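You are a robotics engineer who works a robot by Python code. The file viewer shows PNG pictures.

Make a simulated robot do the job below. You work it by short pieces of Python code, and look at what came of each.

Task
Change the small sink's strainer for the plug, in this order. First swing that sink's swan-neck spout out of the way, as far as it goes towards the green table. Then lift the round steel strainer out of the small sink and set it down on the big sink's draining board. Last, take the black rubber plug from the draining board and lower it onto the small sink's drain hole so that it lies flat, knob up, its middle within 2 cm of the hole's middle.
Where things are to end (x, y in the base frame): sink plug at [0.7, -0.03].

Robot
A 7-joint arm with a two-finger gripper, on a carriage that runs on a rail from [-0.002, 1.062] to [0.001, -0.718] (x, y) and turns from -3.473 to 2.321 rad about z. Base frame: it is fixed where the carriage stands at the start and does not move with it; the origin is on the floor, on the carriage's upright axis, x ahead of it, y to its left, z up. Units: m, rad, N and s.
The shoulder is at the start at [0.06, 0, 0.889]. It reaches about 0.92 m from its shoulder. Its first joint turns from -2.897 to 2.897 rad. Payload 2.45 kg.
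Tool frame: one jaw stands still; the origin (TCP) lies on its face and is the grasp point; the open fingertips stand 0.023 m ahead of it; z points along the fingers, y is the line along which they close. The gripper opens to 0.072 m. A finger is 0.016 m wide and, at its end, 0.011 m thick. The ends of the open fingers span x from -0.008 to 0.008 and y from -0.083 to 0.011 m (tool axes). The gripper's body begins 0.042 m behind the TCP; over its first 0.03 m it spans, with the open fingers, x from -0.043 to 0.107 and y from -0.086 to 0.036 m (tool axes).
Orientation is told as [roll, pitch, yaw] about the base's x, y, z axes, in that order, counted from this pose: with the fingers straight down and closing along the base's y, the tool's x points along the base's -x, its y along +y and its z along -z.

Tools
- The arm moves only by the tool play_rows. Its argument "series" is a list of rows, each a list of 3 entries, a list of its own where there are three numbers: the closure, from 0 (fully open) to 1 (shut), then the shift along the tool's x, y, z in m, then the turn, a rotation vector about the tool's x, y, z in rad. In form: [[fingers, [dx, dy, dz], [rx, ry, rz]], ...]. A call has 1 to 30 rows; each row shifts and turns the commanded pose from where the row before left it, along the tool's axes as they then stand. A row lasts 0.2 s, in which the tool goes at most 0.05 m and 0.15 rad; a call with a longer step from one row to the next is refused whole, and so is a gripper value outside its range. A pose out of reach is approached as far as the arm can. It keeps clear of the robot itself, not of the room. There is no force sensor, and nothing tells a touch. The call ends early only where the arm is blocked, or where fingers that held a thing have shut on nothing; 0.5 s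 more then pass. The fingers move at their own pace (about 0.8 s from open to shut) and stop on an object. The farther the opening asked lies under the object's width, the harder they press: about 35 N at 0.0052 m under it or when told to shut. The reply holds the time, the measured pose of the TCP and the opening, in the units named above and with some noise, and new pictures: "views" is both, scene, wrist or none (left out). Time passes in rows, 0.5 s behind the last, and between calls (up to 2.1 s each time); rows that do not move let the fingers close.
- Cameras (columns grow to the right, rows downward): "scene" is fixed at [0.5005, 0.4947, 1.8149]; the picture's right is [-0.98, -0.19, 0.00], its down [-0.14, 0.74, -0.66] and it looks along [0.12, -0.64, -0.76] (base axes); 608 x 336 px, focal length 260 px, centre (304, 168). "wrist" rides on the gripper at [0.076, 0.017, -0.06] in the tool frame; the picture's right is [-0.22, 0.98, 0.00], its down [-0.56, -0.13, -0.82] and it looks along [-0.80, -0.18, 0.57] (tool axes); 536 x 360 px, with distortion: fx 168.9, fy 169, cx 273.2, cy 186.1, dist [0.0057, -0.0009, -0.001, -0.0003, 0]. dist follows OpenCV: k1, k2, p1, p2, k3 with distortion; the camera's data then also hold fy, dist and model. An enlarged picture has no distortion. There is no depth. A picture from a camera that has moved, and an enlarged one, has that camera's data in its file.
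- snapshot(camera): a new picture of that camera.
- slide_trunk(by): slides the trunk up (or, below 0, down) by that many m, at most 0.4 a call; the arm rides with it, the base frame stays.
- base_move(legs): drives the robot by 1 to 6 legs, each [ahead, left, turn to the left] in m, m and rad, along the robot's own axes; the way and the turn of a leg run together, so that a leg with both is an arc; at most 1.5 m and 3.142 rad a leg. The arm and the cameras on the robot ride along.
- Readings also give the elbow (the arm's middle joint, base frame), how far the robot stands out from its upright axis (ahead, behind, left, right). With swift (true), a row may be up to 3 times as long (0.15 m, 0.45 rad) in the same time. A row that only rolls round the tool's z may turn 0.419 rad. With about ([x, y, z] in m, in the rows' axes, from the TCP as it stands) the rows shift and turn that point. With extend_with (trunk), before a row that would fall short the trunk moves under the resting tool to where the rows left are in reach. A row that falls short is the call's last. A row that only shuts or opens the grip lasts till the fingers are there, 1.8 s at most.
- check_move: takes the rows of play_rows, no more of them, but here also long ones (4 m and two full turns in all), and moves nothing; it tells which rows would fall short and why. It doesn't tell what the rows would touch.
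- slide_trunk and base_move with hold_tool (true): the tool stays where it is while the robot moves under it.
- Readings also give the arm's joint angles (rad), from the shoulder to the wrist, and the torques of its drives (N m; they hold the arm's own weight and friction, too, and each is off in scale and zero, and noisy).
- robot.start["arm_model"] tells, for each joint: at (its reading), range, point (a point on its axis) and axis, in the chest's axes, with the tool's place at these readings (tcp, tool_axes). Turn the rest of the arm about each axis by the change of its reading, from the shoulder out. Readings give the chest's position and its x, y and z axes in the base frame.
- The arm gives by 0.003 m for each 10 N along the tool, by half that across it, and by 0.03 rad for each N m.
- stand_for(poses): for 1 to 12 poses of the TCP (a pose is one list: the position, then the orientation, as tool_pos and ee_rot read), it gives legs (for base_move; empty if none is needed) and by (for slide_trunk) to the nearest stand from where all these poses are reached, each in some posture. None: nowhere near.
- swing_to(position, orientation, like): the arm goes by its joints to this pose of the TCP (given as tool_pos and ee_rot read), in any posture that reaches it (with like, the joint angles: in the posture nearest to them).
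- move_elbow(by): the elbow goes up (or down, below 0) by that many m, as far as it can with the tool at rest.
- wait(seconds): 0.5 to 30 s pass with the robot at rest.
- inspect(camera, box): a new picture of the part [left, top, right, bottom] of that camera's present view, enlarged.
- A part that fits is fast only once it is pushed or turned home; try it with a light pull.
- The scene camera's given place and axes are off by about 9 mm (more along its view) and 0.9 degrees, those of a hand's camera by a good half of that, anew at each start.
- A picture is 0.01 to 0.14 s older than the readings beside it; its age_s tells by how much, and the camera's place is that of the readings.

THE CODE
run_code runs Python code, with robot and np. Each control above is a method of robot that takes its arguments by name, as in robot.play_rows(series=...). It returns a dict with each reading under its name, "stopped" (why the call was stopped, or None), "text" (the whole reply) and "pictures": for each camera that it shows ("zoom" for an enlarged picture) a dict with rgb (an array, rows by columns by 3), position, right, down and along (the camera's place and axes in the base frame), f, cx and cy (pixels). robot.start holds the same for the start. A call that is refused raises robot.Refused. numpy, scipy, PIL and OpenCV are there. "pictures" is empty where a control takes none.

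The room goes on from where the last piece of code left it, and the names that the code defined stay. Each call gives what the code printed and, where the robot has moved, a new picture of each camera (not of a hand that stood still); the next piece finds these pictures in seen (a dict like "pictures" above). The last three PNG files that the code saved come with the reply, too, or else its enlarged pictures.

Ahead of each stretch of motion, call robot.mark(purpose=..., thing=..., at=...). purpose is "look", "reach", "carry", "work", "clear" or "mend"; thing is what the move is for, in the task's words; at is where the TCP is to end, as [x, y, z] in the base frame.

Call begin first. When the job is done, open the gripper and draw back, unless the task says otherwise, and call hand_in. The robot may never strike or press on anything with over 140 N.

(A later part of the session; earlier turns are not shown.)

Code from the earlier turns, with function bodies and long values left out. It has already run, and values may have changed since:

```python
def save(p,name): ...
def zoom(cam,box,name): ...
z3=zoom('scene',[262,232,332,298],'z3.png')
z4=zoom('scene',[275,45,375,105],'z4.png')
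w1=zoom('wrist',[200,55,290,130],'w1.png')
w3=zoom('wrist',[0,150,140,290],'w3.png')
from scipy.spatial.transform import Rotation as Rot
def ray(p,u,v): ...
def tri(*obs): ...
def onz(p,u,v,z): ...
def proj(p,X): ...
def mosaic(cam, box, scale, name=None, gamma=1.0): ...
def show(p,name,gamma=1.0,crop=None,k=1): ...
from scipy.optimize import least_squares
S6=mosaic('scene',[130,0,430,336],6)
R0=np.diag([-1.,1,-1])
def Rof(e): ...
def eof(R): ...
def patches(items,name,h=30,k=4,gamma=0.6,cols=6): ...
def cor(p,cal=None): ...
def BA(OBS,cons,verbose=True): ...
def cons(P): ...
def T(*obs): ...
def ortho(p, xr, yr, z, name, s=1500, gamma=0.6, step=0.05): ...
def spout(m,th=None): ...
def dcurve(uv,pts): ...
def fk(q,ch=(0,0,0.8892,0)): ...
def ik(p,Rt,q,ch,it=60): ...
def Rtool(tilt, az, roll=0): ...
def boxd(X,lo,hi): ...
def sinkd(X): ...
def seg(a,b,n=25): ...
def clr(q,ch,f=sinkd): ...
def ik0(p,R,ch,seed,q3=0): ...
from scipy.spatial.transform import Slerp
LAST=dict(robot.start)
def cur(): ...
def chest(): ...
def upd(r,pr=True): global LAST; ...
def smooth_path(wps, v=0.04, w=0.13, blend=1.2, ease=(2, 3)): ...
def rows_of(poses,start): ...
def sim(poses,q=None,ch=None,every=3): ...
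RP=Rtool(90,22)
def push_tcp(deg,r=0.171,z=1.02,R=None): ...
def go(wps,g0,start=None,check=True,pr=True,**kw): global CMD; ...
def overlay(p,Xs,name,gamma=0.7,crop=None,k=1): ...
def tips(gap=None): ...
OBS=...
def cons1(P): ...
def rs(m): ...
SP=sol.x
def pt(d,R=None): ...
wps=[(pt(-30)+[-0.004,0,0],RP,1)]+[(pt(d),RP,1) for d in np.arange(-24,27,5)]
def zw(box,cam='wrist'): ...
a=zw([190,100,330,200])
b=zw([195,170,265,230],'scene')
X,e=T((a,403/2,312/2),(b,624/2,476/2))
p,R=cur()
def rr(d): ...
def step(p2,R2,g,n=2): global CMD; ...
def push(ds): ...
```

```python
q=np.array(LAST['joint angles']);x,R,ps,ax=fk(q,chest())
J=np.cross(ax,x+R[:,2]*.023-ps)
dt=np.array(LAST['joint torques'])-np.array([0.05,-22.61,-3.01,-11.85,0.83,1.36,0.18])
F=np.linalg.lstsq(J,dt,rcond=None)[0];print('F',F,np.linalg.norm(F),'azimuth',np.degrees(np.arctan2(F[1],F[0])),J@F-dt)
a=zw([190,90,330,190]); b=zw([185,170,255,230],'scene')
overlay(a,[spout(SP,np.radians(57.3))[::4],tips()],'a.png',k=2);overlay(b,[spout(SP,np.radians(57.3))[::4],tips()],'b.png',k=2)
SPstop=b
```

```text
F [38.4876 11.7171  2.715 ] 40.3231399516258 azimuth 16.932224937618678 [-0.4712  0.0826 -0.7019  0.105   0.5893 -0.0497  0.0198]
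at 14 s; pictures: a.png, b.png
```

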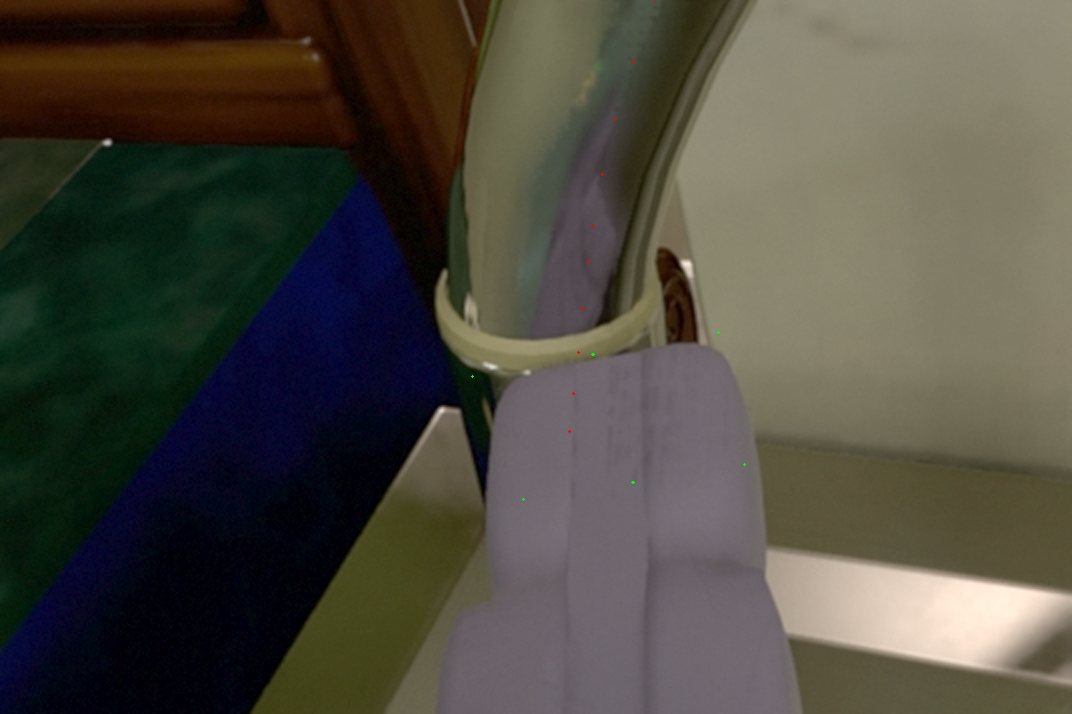

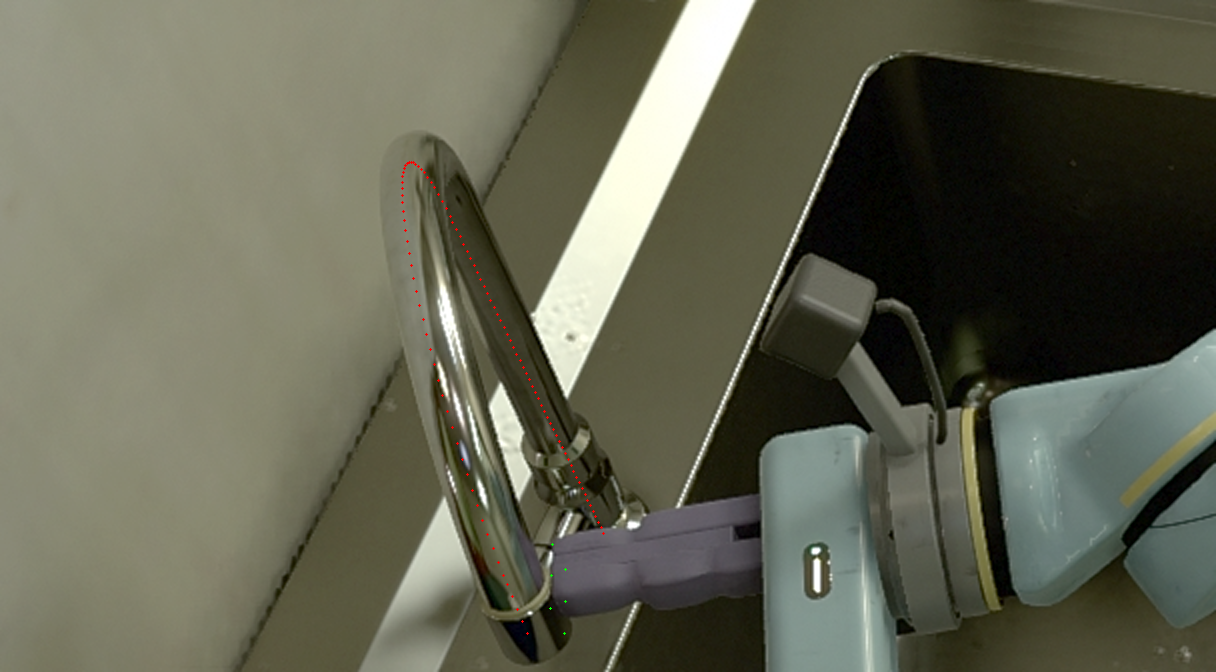

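```python
RC=Rtool(-13,20)@Rot.from_euler('x',10,degrees=True).as_matrix()
SC=np.array([0.553,0.099,0.547])
yh=RC[:,1]*[1,1,0];yh/=np.linalg.norm(yh)
G=SC+yh*0.0395
C1=G-RC[:,2]*0.085
print(RC,G,C1)
sl=Slerp([0,1],Rot.from_matrix([RP,RC]))
wps=[(CMD[0]-0.07*RP[:,2],RP,1),(np.array([0.645,0.05,0.79]),sl(0.78).as_matrix(),0.7),(C1,RC,0.62)]
poses=smooth_path([(*CMD,1)]+wps,v=[0.03,0.04,0.035],w=0.13,blend=2)
sim(poses,every=2);print(robot.check_move(series=rows_of(poses,CMD))['text'])
q=sim(poses+[(G,RC,0.6)],every=100)
```

```text
[[ 0.9156  0.3001 -0.2676]
 [ 0.3333 -0.9388  0.0874]
 [-0.225  -0.1692 -0.9596]] [0.565  0.0614 0.547 ] [0.5878 0.0539 0.6286]
0 [0.853 0.117 1.022] [-0.3   0.97 -0.41  1.29  2.46  0.95  0.41] 0.0 [0.329 0.288 0.274 0.193]
2 [0.811 0.1   1.017] [-0.31  0.88 -0.43  1.5   2.41  1.06  0.34] 0.0 [0.341 0.299 0.282 0.194]
4 [0.776 0.088 0.988] [-0.31  0.82 -0.42  1.64  2.29  0.98  0.42] 0.0 [0.348 0.289 0.281 0.181]
6 [0.748 0.08  0.947] [-0.28  0.78 -0.38  1.7   2.09  0.79  0.64] 0.0 [0.35  0.283 0.274 0.163]
8 [0.72  0.072 0.905] [-0.23  0.77 -0.31  1.71  1.77  0.61  0.98] 0.0001 [0.35  0.279 0.264 0.148]
10 [0.693 0.064 0.863] [-0.23  0.8  -0.31  1.69  1.29  0.57  1.45] 0.0 [0.348 0.272 0.25  0.136]
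12 [0.665 0.056 0.821] [-0.31  0.89 -0.44  1.64  0.92  0.74  1.76] 0.0001 [0.34  0.261 0.229 0.126]
14 [0.64  0.051 0.771] [-0.35  1.   -0.51  1.59  0.72  0.89  1.88] 0.0 [0.326 0.239 0.203 0.08 ]
16 [0.616 0.052 0.709] [-0.37  1.13 -0.52  1.53  0.63  0.98  1.94] 0.0 [0.302 0.206 0.176 0.058]
18 [0.596 0.053 0.653] [-0.37  1.26 -0.52  1.46  0.57  1.05  1.99] 0.0 [0.273 0.177 0.167 0.055]
20 [0.588 0.054 0.629] [-0.38  1.32 -0.52  1.42  0.53  1.09  2.01] 0.0 [0.257 0.165 0.165 0.053]
every row is in reach
0 [0.853 0.117 1.022] [-0.3   0.97 -0.41  1.29  2.46  0.95  0.41] 0.0 [0.329 0.288 0.274 0.193]
21 [0.565 0.061 0.547] [-0.37  1.47 -0.47  1.38  0.65  0.97  2.02] 0.0 [0.216 0.116 0.142 0.046]
at 14 s; pictures: scene, wrist
```

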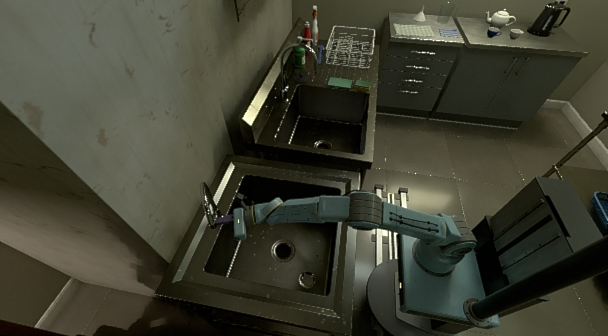

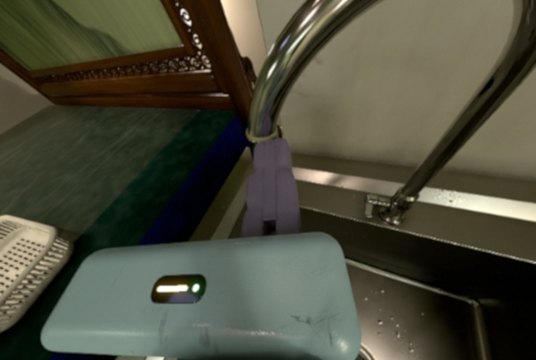

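```python
robot.mark(purpose='reach',thing='round steel strainer',at=G.round(3).tolist())
r=go(wps,1,start=CMD,v=[0.03,0.04,0.035],w=0.13,blend=2)
print(CMD[0]-cur()[0])
W2=mosaic('wrist',[0,0,536,300],3,'W2.png',0.7);W2['cam']='wrist'
S2=mosaic('scene',[185,160,400,320],5,None,0.7);S2['cam']='scene'
def circ(c,r,n=48,R=np.eye(3)):
    t=np.linspace(0,2*np.pi,n,endpoint=False);return np.array(c)+r*np.stack([np.cos(t),np.sin(t),0*t],1)@R.T
overlay(W2,[circ(SC,.038),tips()],'W2.png');overlay(S2,[spout(SP,np.radians(57.3))[::4],tips()],'S2.png')
```

```text
t 18.5 pos [0.5893, 0.0528, 0.6271] rot [-0.176, -0.225, -2.792] gap 0.0261 
  q [-0.384, 1.33, -0.539, 1.424, 0.559, 1.096, 1.99] tau [-0.03, -22.27, -4.92, -5.52, -0.02, 0.6, 0.01] 
  chest [-0.001, 0.0, 0.9774] [-0.0003, 0.0001, -0.001] stop None
[-0.0015  0.0011  0.0015]
at 19 s; pictures: scene, wrist, W2.png, S2.png
```

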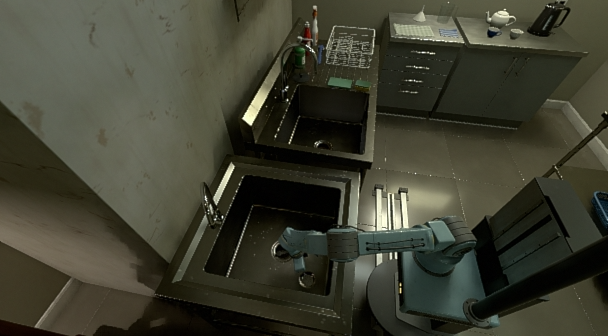

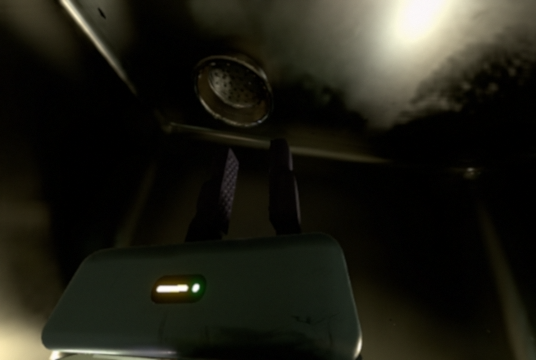

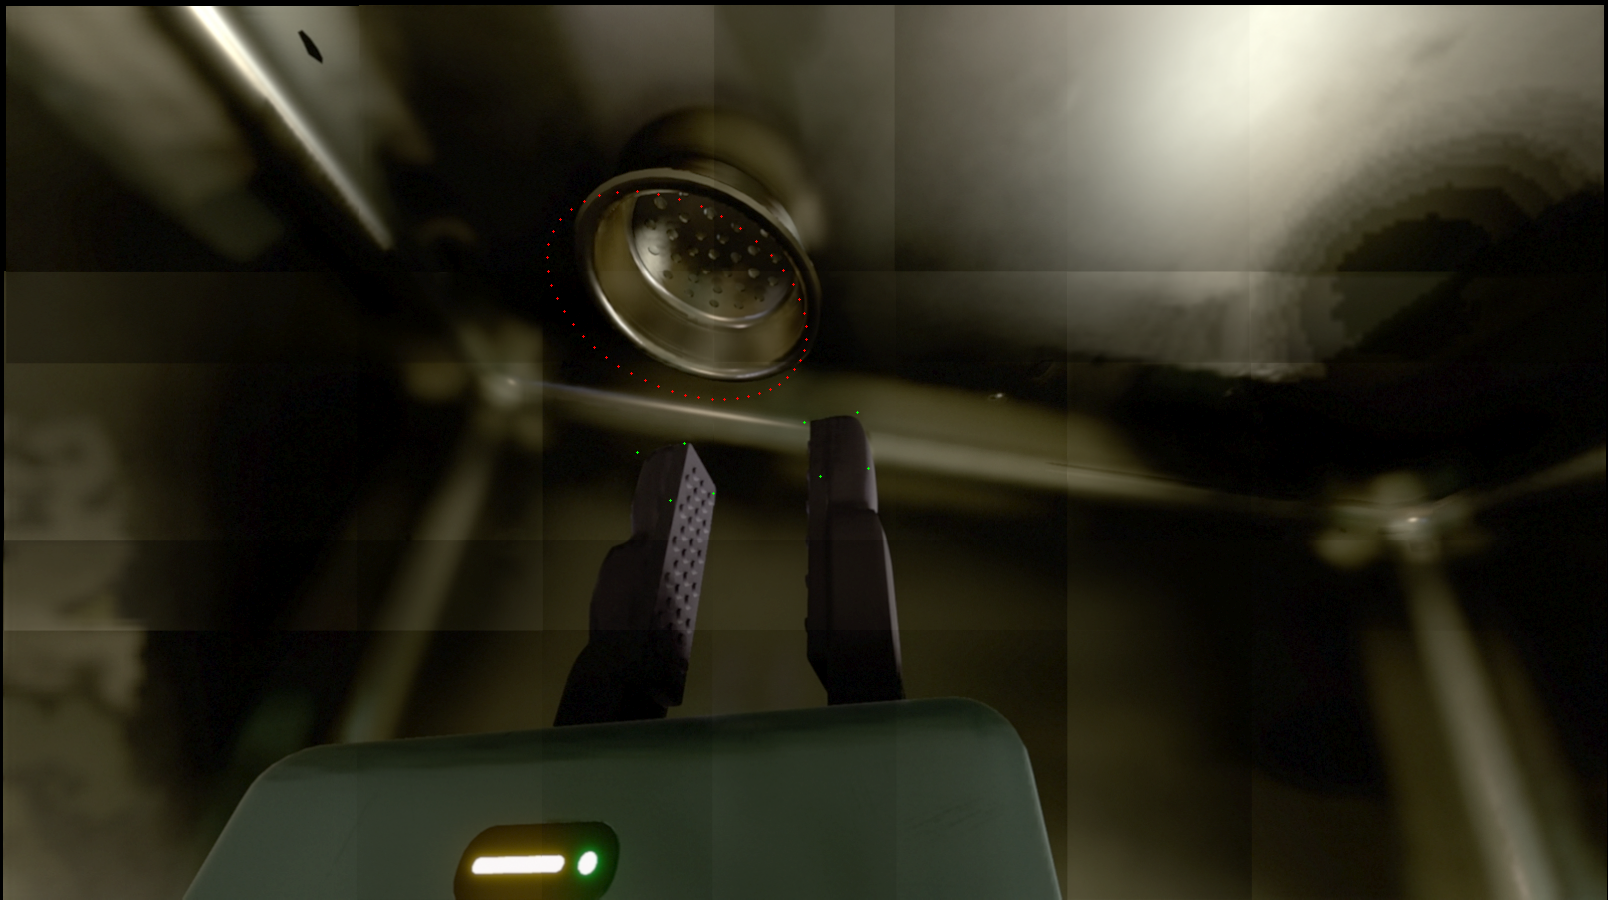

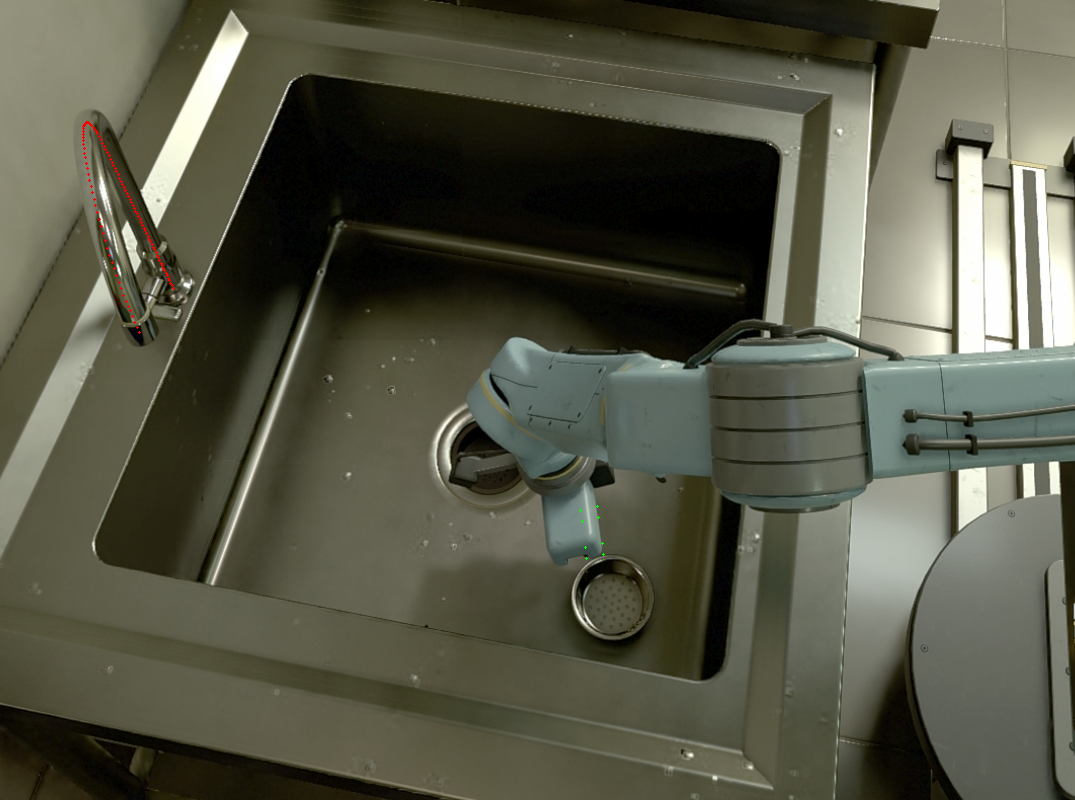

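```python
a=zw([165,40,300,135]); show(a,'a.png',0.55,k=2); Wz=a
```

```text
at 19 s; pictures: a.png
```

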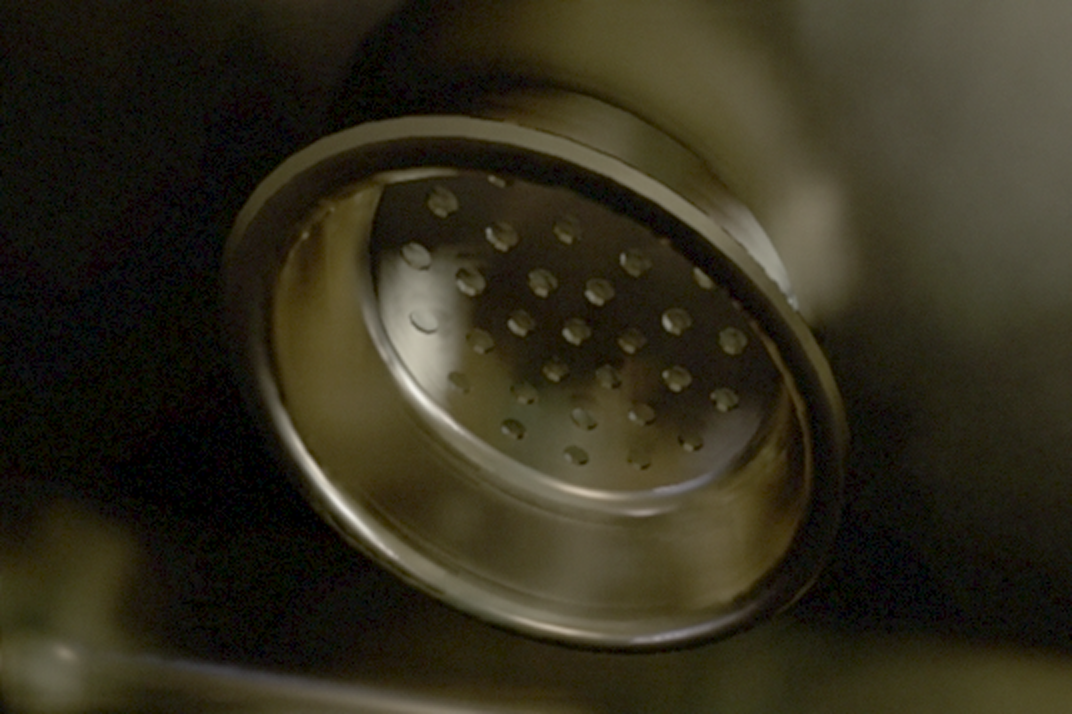

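```python
OBS+=[('sfloor',Wz,np.array([576,331])/2-.25),('sfloor',S6,np.array([830+704/3-.33,1420+792/3-.33])),('tip2',W2,np.array([805.,420]))]
p,R=cur();TIP2=p+R@[.008,0,.023]
OBS=[o for o in OBS if o[0]!='tip2']
CAL,P=BA(OBS,cons1)
rimW=np.array([(222,260),(245,200),(320,138),(430,114),(540,131),(660,183),(760,265),(825,360),(848,460),(825,565),(750,628),(630,654),(500,632),(380,570),(290,475)])/2-.25
rimS=np.array([(558,770),(855,770),(708,615),(703,925),(603,660),(812,660),(601,880),(808,882)])/3+[830-.33,1420-.33]
def fitcirc(obs,x0):
    def f(m):
        r=[]
        for p,pts in obs:
            q=cor(p)
            for u,v in pts: r.append(np.hypot(*(onz(q,u,v,m[2])[:2]-m[:2]))-m[3])
        return np.array(r)*1e3
    s=least_squares(f,x0,x_scale=0.01);print(s.x,s.fun.round(1));return s.x
m=fitcirc([(Wz,rimW),(S6,rimS)],[.553,.099,.54,.038])
inW=np.array([(272,320),(300,232),(380,178),(450,168),(560,187),(665,240),(770,340),(812,450),(790,550)])/2-.25
print([round(float(np.hypot(*(onz(cor(Wz),u,v,m[2])[:2]-m[:2]))),4) for u,v in inW])
print('outer foot',[round(float(np.hypot(*(onz(cor(Wz),u/2,v/2,P['sfloor'][2]+.001)[:2]-m[:2]))),4) for u,v in[(560,90),(640,118),(700,160)]])
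print('drain',T((z3,234,95),(w1,230,272)))
```

```text
{'scene': array([ 0.0013, -0.0007, -0.0031, -0.0057,  0.0069,  0.0026]), 'wrist': array([-0.0001,  0.0018, -0.0011,  0.0014,  0.0046,  0.004 ])}
B_fp [ 0.3209 -0.3995  0.8747] [0.1, 0.1]
Bs1 [ 0.9273 -0.4197  0.9909] [0.2, 0.3]
Bs2 [ 0.9657 -0.4207  1.0293] [0.1, 0.1]
bb_bm [ 1.0159 -0.3159  0.7867] [0.0, 0.3, 0.1]
bb_bp [1.0143 0.2646 0.7868] [0.0, 0.2, 0.1]
bt_bm [ 1.0401 -0.3346  0.7998] [0.2, 0.6, 0.2]
bt_bp [1.0388 0.2849 0.7997] [0.2, 0.3, 0.2]
bt_fm [ 0.4093 -0.3367  0.7999] [0.5, 0.2]
bt_fp [0.4081 0.2851 0.7998] [0.7, 0.8]
d1 [ 0.3937 -0.0746  0.8005] [0.2, 0.2]
d2 [ 0.4002 -0.291   0.8008] [0.4, 0.3]
d3 [0.4713 0.2723 0.7927] [0.2, 0.3]
knob [ 0.8109 -1.0918  0.9028] [0.4, 0.3]
o_bm [ 1.0837 -0.3831  0.7998] [0.6, 0.6, 0.2]
o_bp [1.0811 0.3319 0.7998] [0.9, 0.1, 1.4]
o_fm [ 0.3694 -0.382   0.7999] [0.4, 0.4]
pump [ 0.7611 -1.2287  1.0592] [0.1, 0.0]
ring [ 0.8093 -0.0547  1.0299] [0.2, 0.6, 0.3]
sfloor [0.5515 0.0961 0.5161] [0.1, 0.4]
tip1 [ 0.7812 -0.1173  1.0333] [0.1, 2.9]
cons [ 0.126   0.0316 -0.1034 -0.0036  0.033   0.1115  0.0303 -0.2969 -0.3265  0.0305 -0.532   0.3972 -0.4066  0.7055]
[0.5514 0.0962 0.536  0.0392] [-0.3 -0.   0.   0.1 -0.   0.1 -0.  -0.1 -0.5 -0.  -0.3  0.1  0.5  0.4 -1.2  0.2 -0.1  0.3  0.3 -0.2  0.5  0.6 -0.3]
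[0.0329, 0.0337, 0.0341, 0.0341, 0.0341, 0.034, 0.0344, 0.0342, 0.0338]
outer foot [0.0307, 0.031, 0.0309]
drain (array([ 0.7017, -0.0291,  0.5093]), [0.0009, 0.0009])
at 19 s; pictures: none, as the robot has not moved
```

```python
r=robot.snapshot(camera='wrist');print({k:v for k,v in r.items() if k not in('pictures','text')})
CAMOFF=R0.T@(np.array(robot.start['pictures']['wrist']['position'])-robot.start['tool_pos'])
print(np.array(r['pictures']['wrist']['position'])-cur()[1]@CAMOFF,CMD[0],cur()[0])
SC=m[:3].copy()
G=SC+yh*0.040-RC[:,2]*0.009
off=0.5*(CMD[0]-cur()[0])
robot.mark(purpose='reach',thing='round steel strainer',at=G.round(3).tolist())
r=go([(G-RC[:,2]*0.014+yh*0.0035+off,RC,0.62),(G+yh*0.0005+off,RC,0.62)],0.62,start=CMD,v=[0.022,0.008],blend=0.6,ease=(1,1))
print(G-cur()[0])
a=zw([130,90,340,240]); overlay(a,[circ(SC,.0392),tips()],'a.png',0.5,k=2)
```

```text
{'stopped': None, 'taken': ''}
[0.5892 0.0509 0.6254] [0.5878 0.0539 0.6286] [0.5893 0.0528 0.6271]
t 20.2 pos [0.5672, 0.0573, 0.545] rot [-0.176, -0.225, -2.792] gap 0.0261 
  q [-0.372, 1.475, -0.483, 1.382, 0.674, 0.97, 1.988] tau [0.11, -22.2, -4.33, -4.06, 0.1, 0.39, -0.03] 
  chest [-0.0011, 0.0, 0.9774] [-0.0003, 0.0001, -0.001] stop None
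[-0.0012  0.     -0.0004]
at 20 s; pictures: scene, wrist, a.png
```

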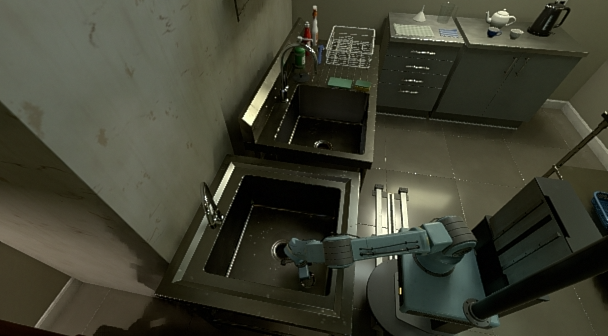

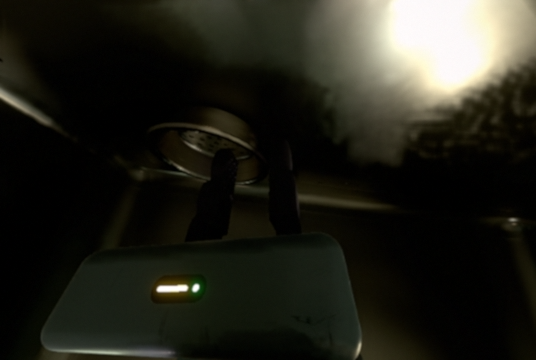

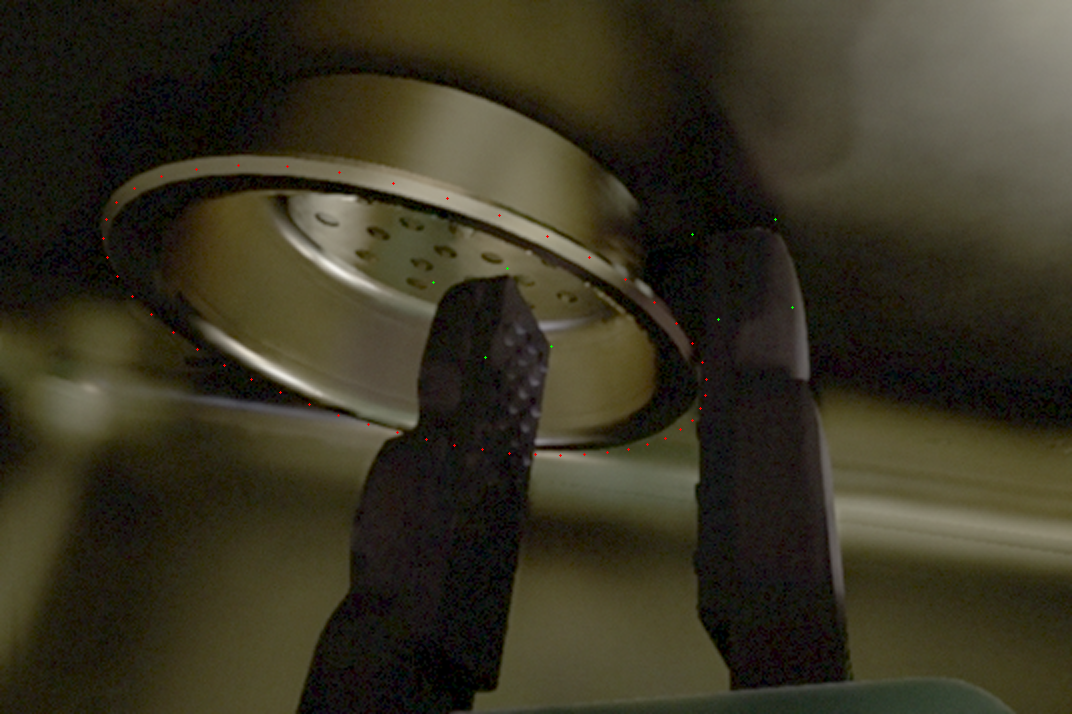

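```python
r=upd(robot.play_rows(series=[[1,[0,0,0],[0,0,0]]]))
a=zw([130,90,340,240]); overlay(a,[circ(SC,.0392),tips()],'a.png',0.5,k=2); Wg=a
PG,RGs=cur()
def c6(u,v): return (850+u/2,180+v/2)
ZB=0.874
for nm,uv,z in[('rack foot L',(673,417),ZB),('rack foot R',(1141,468),ZB),('rack low L',(655,395),ZB+.016),('rack low R',(1165,452),ZB+.016),
  ('rack top L',(658,230),ZB+.11),('rack top R',(1212,288),ZB+.11),('rack top L',(658,230),ZB+.13),('rack top R',(1212,288),ZB+.13),
  ('pad',(708,566),ZB+.008),('pad',(966,600),ZB+.008),('sponge',(1028,598),ZB+.033),('sponge',(1195,630),ZB+.033),('plug',(353,574),ZB+.002),('edge',(1272,560),ZB),('soap',(338,468),ZB),('brush',(570,412),ZB+.005)]:
    print(nm,onz(cor(S6),*c6(*uv),z))
print('bigspout base',T((z4,76,312),(w3,292,135)))
print('bigspout tip',T((z4,253,163),(w3,107,193)))
```

```text
t 21.0 pos [0.5672, 0.0575, 0.5455] rot [-0.178, -0.225, -2.791] gap 0.0083 
  q [-0.37, 1.473, -0.482, 1.382, 0.672, 0.974, 1.986] tau [0.68, -21.45, -4.32, -4.68, -0.08, 0.29, -0.01] 
  chest [-0.0012, 0.0, 0.9774] [-0.0003, 0.0001, -0.001] stop None
rack foot L [ 0.6542 -1.3032  0.874 ]
rack foot R [ 0.374  -1.2956  0.874 ]
rack low L [ 0.6655 -1.2969  0.89  ]
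rack low R [ 0.3628 -1.2865  0.89  ]
rack top L [ 0.6716 -1.3073  0.984 ]
rack top R [ 0.3546 -1.2962  0.984 ]
rack top L [ 0.6674 -1.264   1.004 ]
rack top R [ 0.3581 -1.2532  1.004 ]
pad [ 0.6126 -1.1244  0.882 ]
pad [ 0.467  -1.1161  0.882 ]
sponge [ 0.4349 -1.0814  0.907 ]
sponge [ 0.3451 -1.0661  0.907 ]
plug [ 0.8099 -1.0884  0.876 ]
edge [ 0.2974 -1.2055  0.874 ]
soap [ 0.8417 -1.2057  0.874 ]
brush [ 0.7152 -1.2879  0.879 ]
bigspout base (array([ 0.8602, -0.8113,  0.8771]), [0.0016, 0.0016])
bigspout tip (array([ 0.6671, -0.7882,  1.0881]), [0.0034, 0.0034])
at 21 s; pictures: scene, wrist, a.png
```

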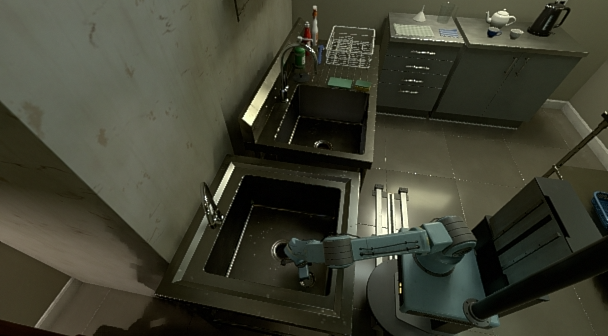

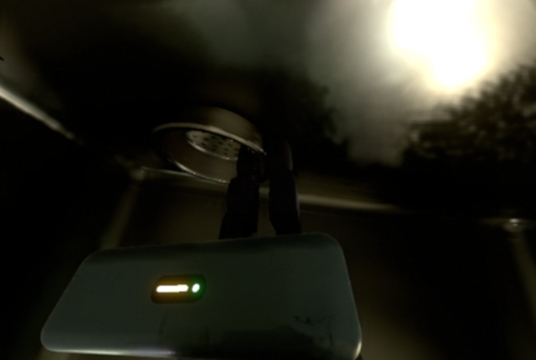

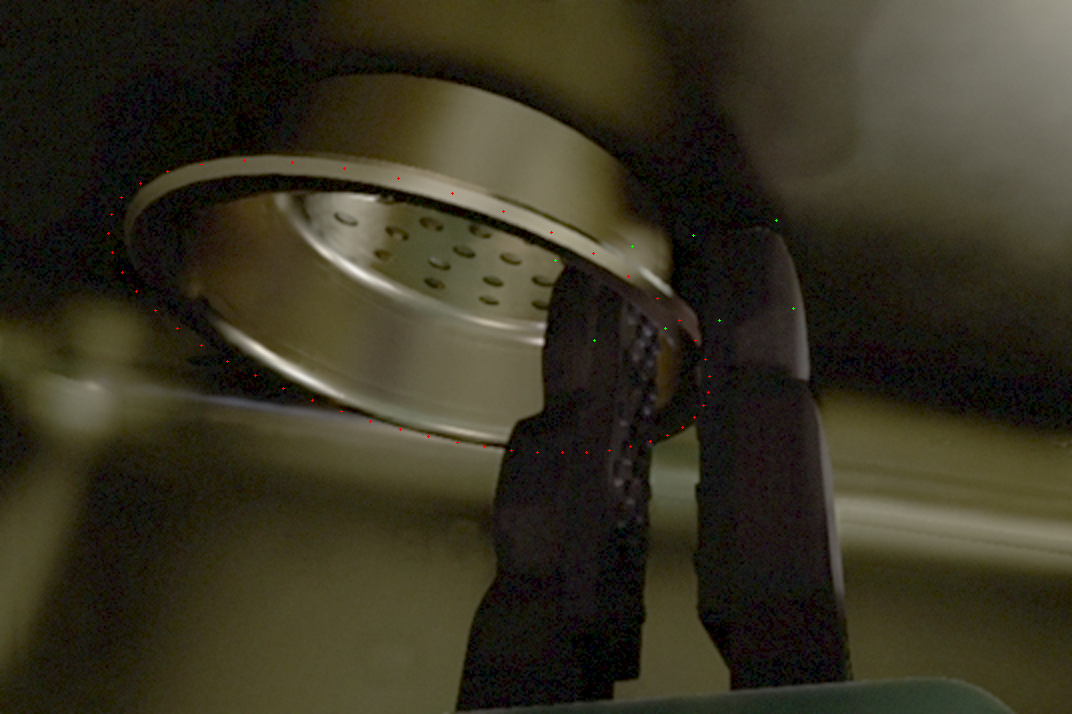

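```python
def Rz(d): return Rot.from_euler('z',d,degrees=True).as_matrix()
RD=Rz(22)@RC
wps=[(np.array([0.575,0.05,0.66]),RC,1),(np.array([0.565,-0.02,0.89]),Rz(4)@RC,1),(np.array([0.505,-0.24,0.985]),Rz(14)@RC,1),(np.array([0.452,-0.45,0.985]),RD,1)]
kw=dict(v=[0.028,0.04,0.04,0.04],blend=3)
poses=smooth_path([(*CMD,1)]+wps,**kw);q=sim(poses)
assert np.all(np.abs(q)<2.7)
robot.mark(purpose='carry',thing='round steel strainer',at=[0.453,-1.2,0.905])
r=go(wps,1,start=CMD,**kw)
def held(X): # points as they lay at the grasp, moved with the tool
    p,R=cur(); return (np.atleast_2d(X)-PG)@RGs@R.T+p
a=zw([130,90,340,240]); overlay(a,[held(circ(SC,.0392)),tips()],'a.png',0.6,k=2)
```

```text
0 [0.566 0.057 0.554] [-0.38  1.45 -0.49  1.4   0.66  0.98  1.99] 0.0 [0.219 0.12  0.143 0.05 ]
3 [0.571 0.05  0.628] [-0.39  1.3  -0.53  1.5   0.59  1.05  1.97] 0.0 [0.261 0.154 0.148 0.057]
6 [0.572 0.03  0.725] [-0.4   1.11 -0.59  1.6   0.45  1.16  1.92] 0.0 [0.305 0.204 0.157 0.064]
9 [ 0.566 -0.006  0.832] [-0.38  0.92 -0.67  1.64  0.25  1.32  1.86] 0.0 [0.336 0.276 0.212 0.126]
12 [ 0.55  -0.075  0.909] [-0.29  0.78 -0.71  1.64  0.06  1.44  1.71] 0.0 [0.349 0.335 0.266 0.19 ]
15 [ 0.523 -0.175  0.956] [-0.12  0.71 -0.73  1.6  -0.09  1.51  1.49] 0.0 [0.352 0.342 0.292 0.213]
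18 [ 0.495 -0.282  0.982] [ 0.1   0.71 -0.72  1.49 -0.19  1.57  1.24] 0.0 [0.352 0.309 0.249 0.169]
21 [ 0.466 -0.394  0.985] [ 0.34  0.8  -0.69  1.3  -0.24  1.63  1.  ] 0.0 [0.348 0.289 0.221 0.134]
24 [ 0.452 -0.45   0.985] [ 0.47  0.86 -0.66  1.15 -0.27  1.69  0.88] 0.0 [0.344 0.288 0.221 0.124]
t 26.4 pos [0.452, -0.4502, 0.9842] rot [-0.175, -0.226, -2.407] gap 0.008 
  q [0.466, 0.866, -0.672, 1.157, -0.258, 1.681, 0.874] tau [-0.08, -20.61, -4.58, -10.15, -0.22, 0.02, 0.02] 
  chest [-0.0011, -0.0001, 0.9774] [-0.0003, 0.0001, -0.001] stop None
at 26 s; pictures: scene, wrist, a.png
```

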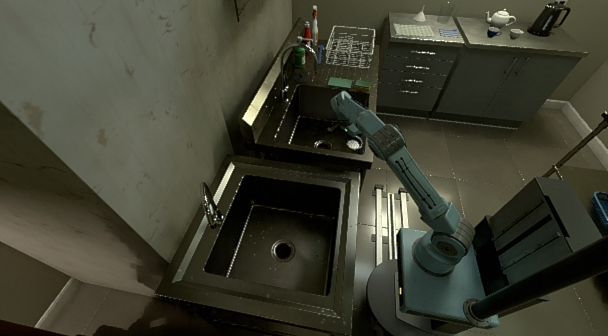

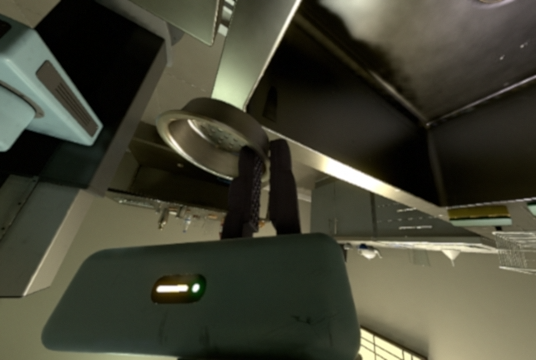

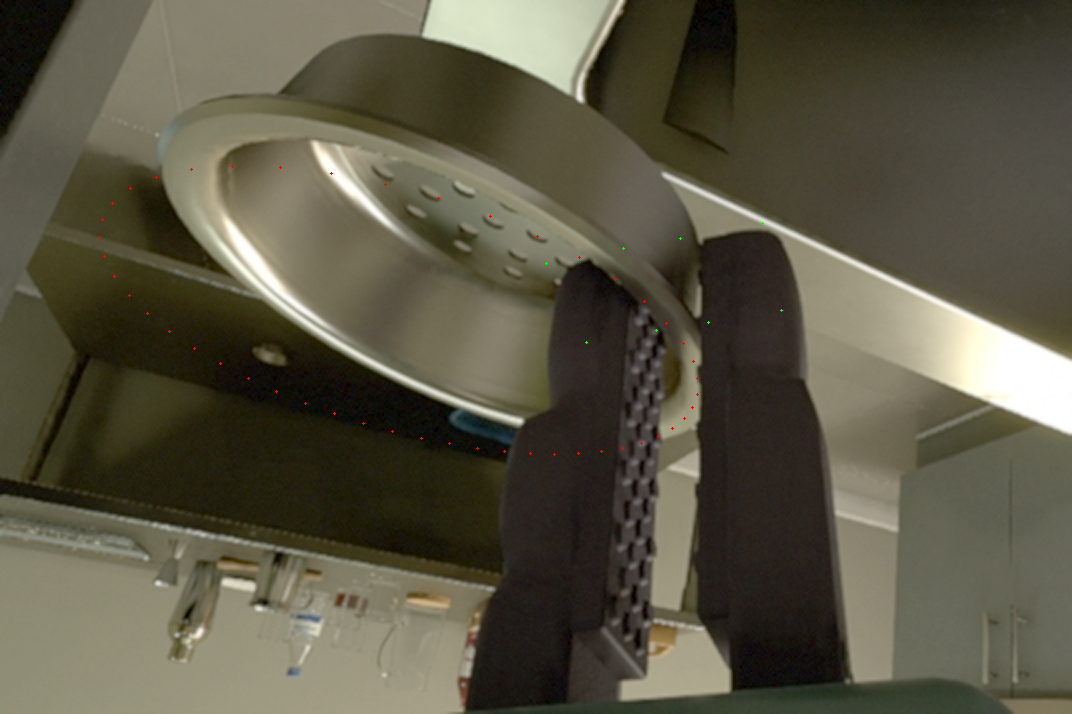

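```python
rimH=np.array([(160,150),(178,117),(240,97),(330,107),(420,136),(520,183),(600,238),(670,299),(699,347),(665,436),(510,427),(400,383),(300,325),(221,259),(176,204)])/2-.25
def fitring(obs,c0,rad,n0=(0,0)):
    def f(m):
        n=Rot.from_rotvec([m[3],m[4],0]).apply([0,0,1]);r=[]
        for p,pts in obs:
            q=cor(p)
            for u,v in pts:
                o,d=ray(q,u,v);X=o+d*((m[:3]-o)@n)/(d@n);r.append(np.linalg.norm(X-m[:3])-rad)
        return np.array(r)*1e3
    s=least_squares(f,np.r_[c0,n0],x_scale=[.01]*3+[.1]*2,loss='soft_l1');n=Rot.from_rotvec([s.x[3],s.x[4],0]).apply([0,0,1])
    print('centre',s.x[:3],'normal',n,s.fun.round(1));return s.x[:3],n
c,n=fitring([(a,rimH)],held(SC)[0],.0392);p,R=cur()
cT,nT=R.T@(c-p),R.T@n;print(cT,nT,'was',RGs.T@(SC-PG),RGs.T@[0,0,1])
W3=mosaic('wrist',[260,0,536,300],4,'W3.png',0.7);W3['cam']='wrist'
r=upd(robot.base_move(legs=[[0,-0.716,0]]))
W4=mosaic('wrist',[0,0,536,300],3,'W4.png',0.7);W4['cam']='wrist'
S4=mosaic('scene',[270,0,440,130],6,'S4.png',0.7);S4['cam']='scene'
```

```text
centre [ 0.4239 -0.4223  0.9681] normal [-0.05    0.1745  0.9834] [ 0.2  0.  -0.  -0.1 -0.2  0.  -0.2  0.5  0.  -0.4  0.5 -0.2 -0.1 -0.2  0.2]
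[ 0.0015 -0.0361  0.0228] [-0.1426 -0.3305 -0.933 ] was [ 0.0007 -0.0394  0.0169] [-0.2231 -0.1726 -0.9594]
t 30.4 pos [0.4543, -1.164, 0.9829] rot [-0.175, -0.226, -2.407] gap 0.0075 
  q [0.466, 0.864, -0.674, 1.161, -0.257, 1.677, 0.876] tau [0.1, -21.09, -4.8, -9.8, -0.31, 0.04, 0.03] 
  chest [0.0017, -0.7135, 0.9777] [-0.0, -0.7129, -0.002] stop None
at 30 s; pictures: scene, wrist, W3.png, W4.png, S4.png
```

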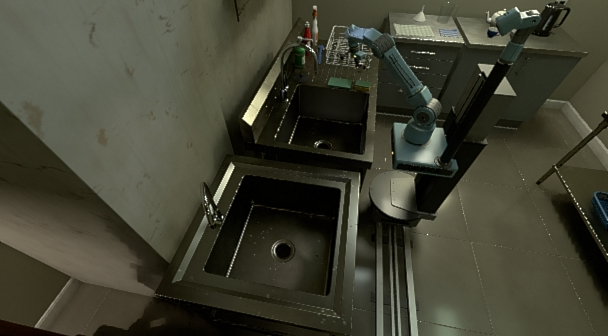

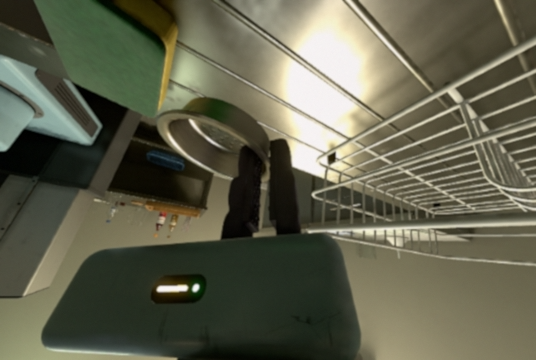

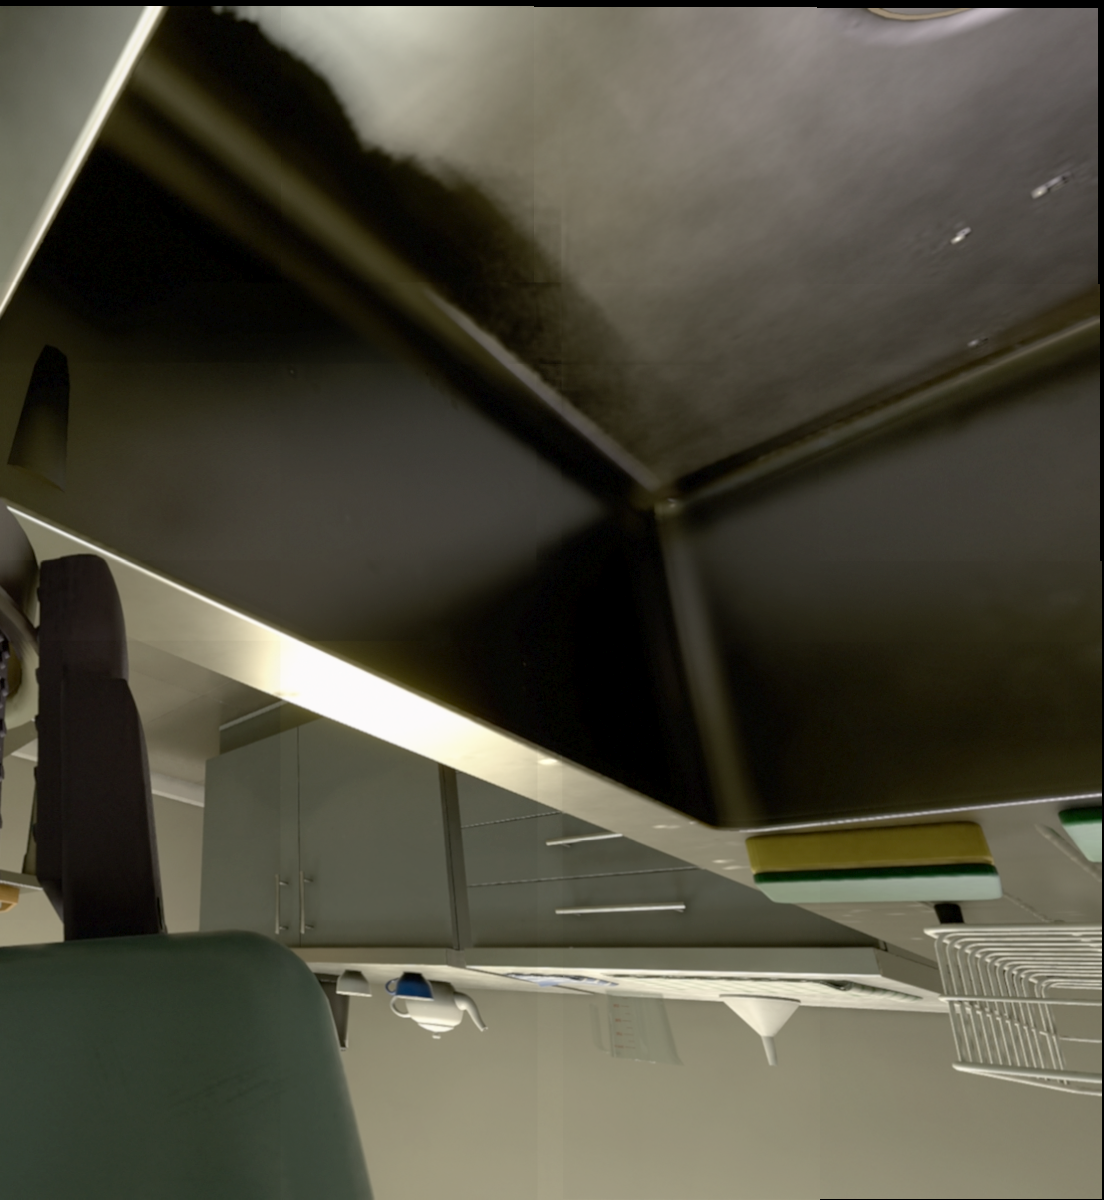

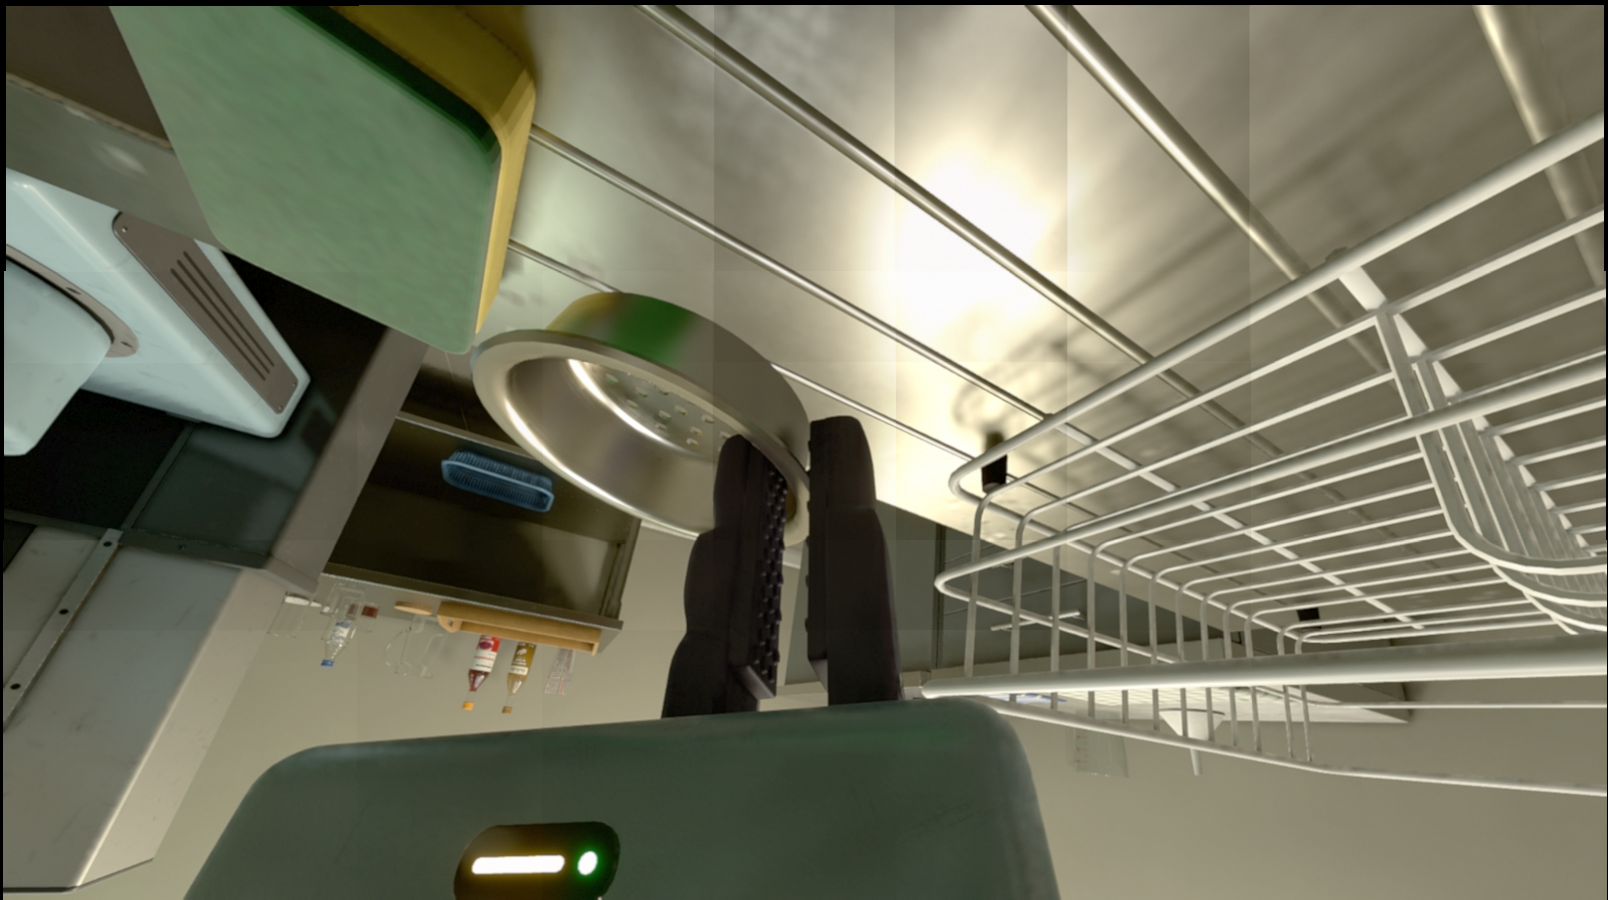

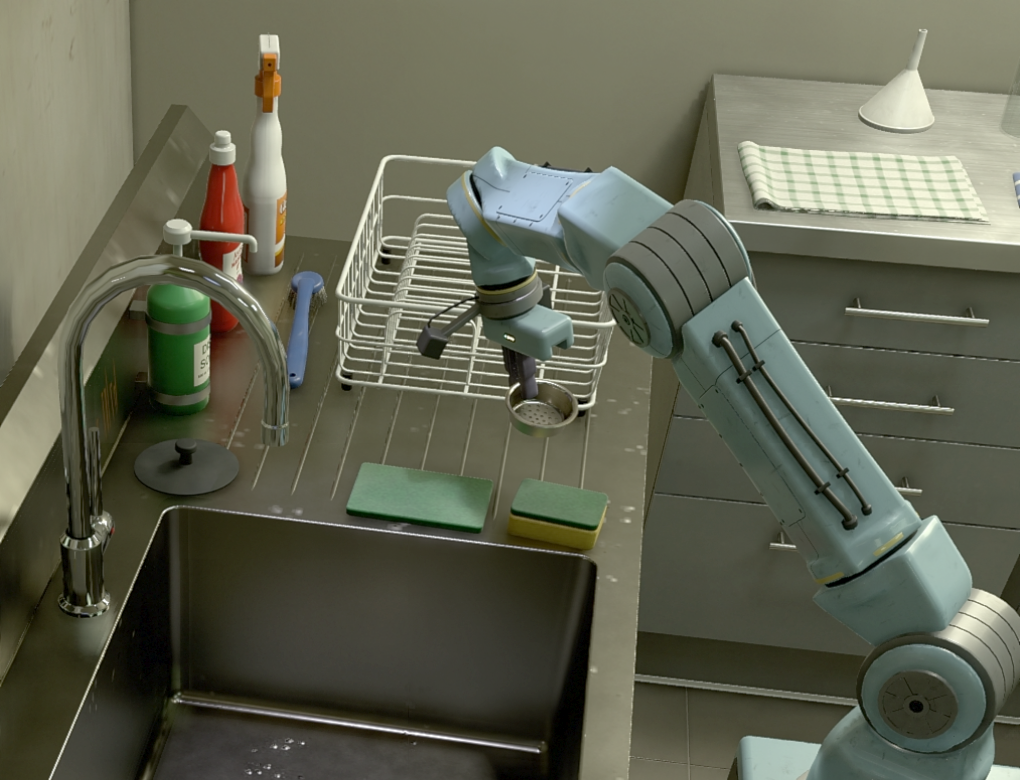

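```python
for nm,w4,w3_,s_ in[('foot',(993,452),(947,904),(1141,466)),('rtop',(927,690),(957,1068),(1211,287)),('sp1',(497,145),(1000,897),(1029,599)),('sp2',(466,352),(773,902),(1194,630))]:
    OBS+=[(nm,W4,np.array(w4,float)),(nm,W3,np.array(w3_,float)),(nm,S6,np.array(c6(*s_)))]
CAL,P=BA(OBS,cons1)
# ribs: plane through the scene camera and each rib, cut by wrist rays
def onplane(pa,uv1,uv2,pb,uv):
    o,d1=ray(cor(pa),*uv1);_,d2=ray(cor(pa),*uv2);n=np.cross(d1,d2);o2,d=ray(cor(pb),*uv);return o2+d*((o-o2)@n)/(d@n)
for s1,s2,ws in[((1145,612),(1158,475),[(540,257),(900,427)]),((1065,597),(1081,455),[(560,147),(900,337)]),((970,675),(1006,450),[(680,27),(1100,325)]),((903,585),(931,445),[(1060,22),(1280,252)])]:
    print([onplane(S6,c6(*s1),c6(*s2),W4,w) for w in ws])
a=zw([130,90,340,240])
def ringnow(cT,nT,rad):
    p,R=cur();return circ(p+R@cT,rad,R=Rot.align_vectors([R@nT],[[0,0,1]])[0].as_matrix())
overlay(a,[ringnow(cT,nT,.0392),tips()],'a.png',0.6,k=2)
overlay(S4,[ringnow(cT,nT,.0392),tips()],'b.png',0.6,(440,330,640,500),k=4)
```

```text
{'scene': array([ 0.0011, -0.0006, -0.0045, -0.005 ,  0.0077,  0.0021]), 'wrist': array([ 0.0012,  0.0027, -0.0017,  0.0028,  0.0028,  0.0029])}
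B_fp [ 0.3199 -0.3999  0.8761] [0.0, 0.0]
Bs1 [ 0.9271 -0.4203  0.9915] [0.3, 0.3]
Bs2 [ 0.9655 -0.4212  1.0299] [0.1, 0.2]
bb_bm [ 1.0156 -0.3164  0.787 ] [0.1, 0.2, 0.0]
bb_bp [1.0139 0.2645 0.787 ] [0.0, 0.1, 0.0]
bt_bm [ 1.0397 -0.3349  0.8002] [0.2, 0.7, 0.3]
bt_bp [1.0383 0.2849 0.8   ] [0.2, 0.1, 0.2]
bt_fm [ 0.4084 -0.3376  0.8003] [0.5, 0.2]
bt_fp [0.4074 0.2852 0.8002] [0.6, 0.7]
d1 [ 0.3928 -0.0746  0.8014] [0.2, 0.2]
d2 [ 0.3992 -0.2915  0.8018] [0.4, 0.3]
d3 [0.4705 0.2724 0.7935] [0.2, 0.3]
foot [ 0.3744 -1.2937  0.8774] [0.1, 0.5, 0.8]
knob [ 0.81   -1.093   0.9044] [0.6, 0.4]
o_bm [ 1.0832 -0.3833  0.8002] [0.8, 0.4, 0.2]
o_bp [1.0805 0.3319 0.8001] [0.8, 0.2, 1.5]
o_fm [ 0.3684 -0.3832  0.8003] [0.5, 0.5]
pump [ 0.76   -1.229   1.0614] [0.3, 0.2]
ring [ 0.8093 -0.0553  1.0295] [0.1, 0.5, 0.1]
rtop [ 0.3583 -1.2707  0.9977] [0.7, 2.1, 1.1]
sfloor [0.5507 0.0956 0.5153] [0.1, 0.2]
sp1 [ 0.4329 -1.0874  0.9092] [0.3, 0.8, 1.8]
sp2 [ 0.3421 -1.0704  0.9068] [0.3, 1.9, 1.1]
tip1 [ 0.7812 -0.1183  1.0328] [0.1, 3.0]
cons [ 0.1676  0.0376 -0.175  -0.0629  0.0543  0.1328 -0.0069 -0.2542 -0.3515  0.0672 -0.6785  0.3709 -1.2531  0.2419]
[array([ 0.3675, -1.0863,  0.8756]), array([ 0.3641, -1.2439,  0.8778])]
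[array([ 0.412 , -1.0919,  0.8759]), array([ 0.4103, -1.2103,  0.878 ])]
[array([ 0.4574, -1.1162,  0.8793]), array([ 0.4539, -1.2627,  0.8791])]
[array([ 0.5003, -1.1844,  0.8834]), array([ 0.4978, -1.2769,  0.8814])]
at 30 s; pictures: a.png, b.png
```

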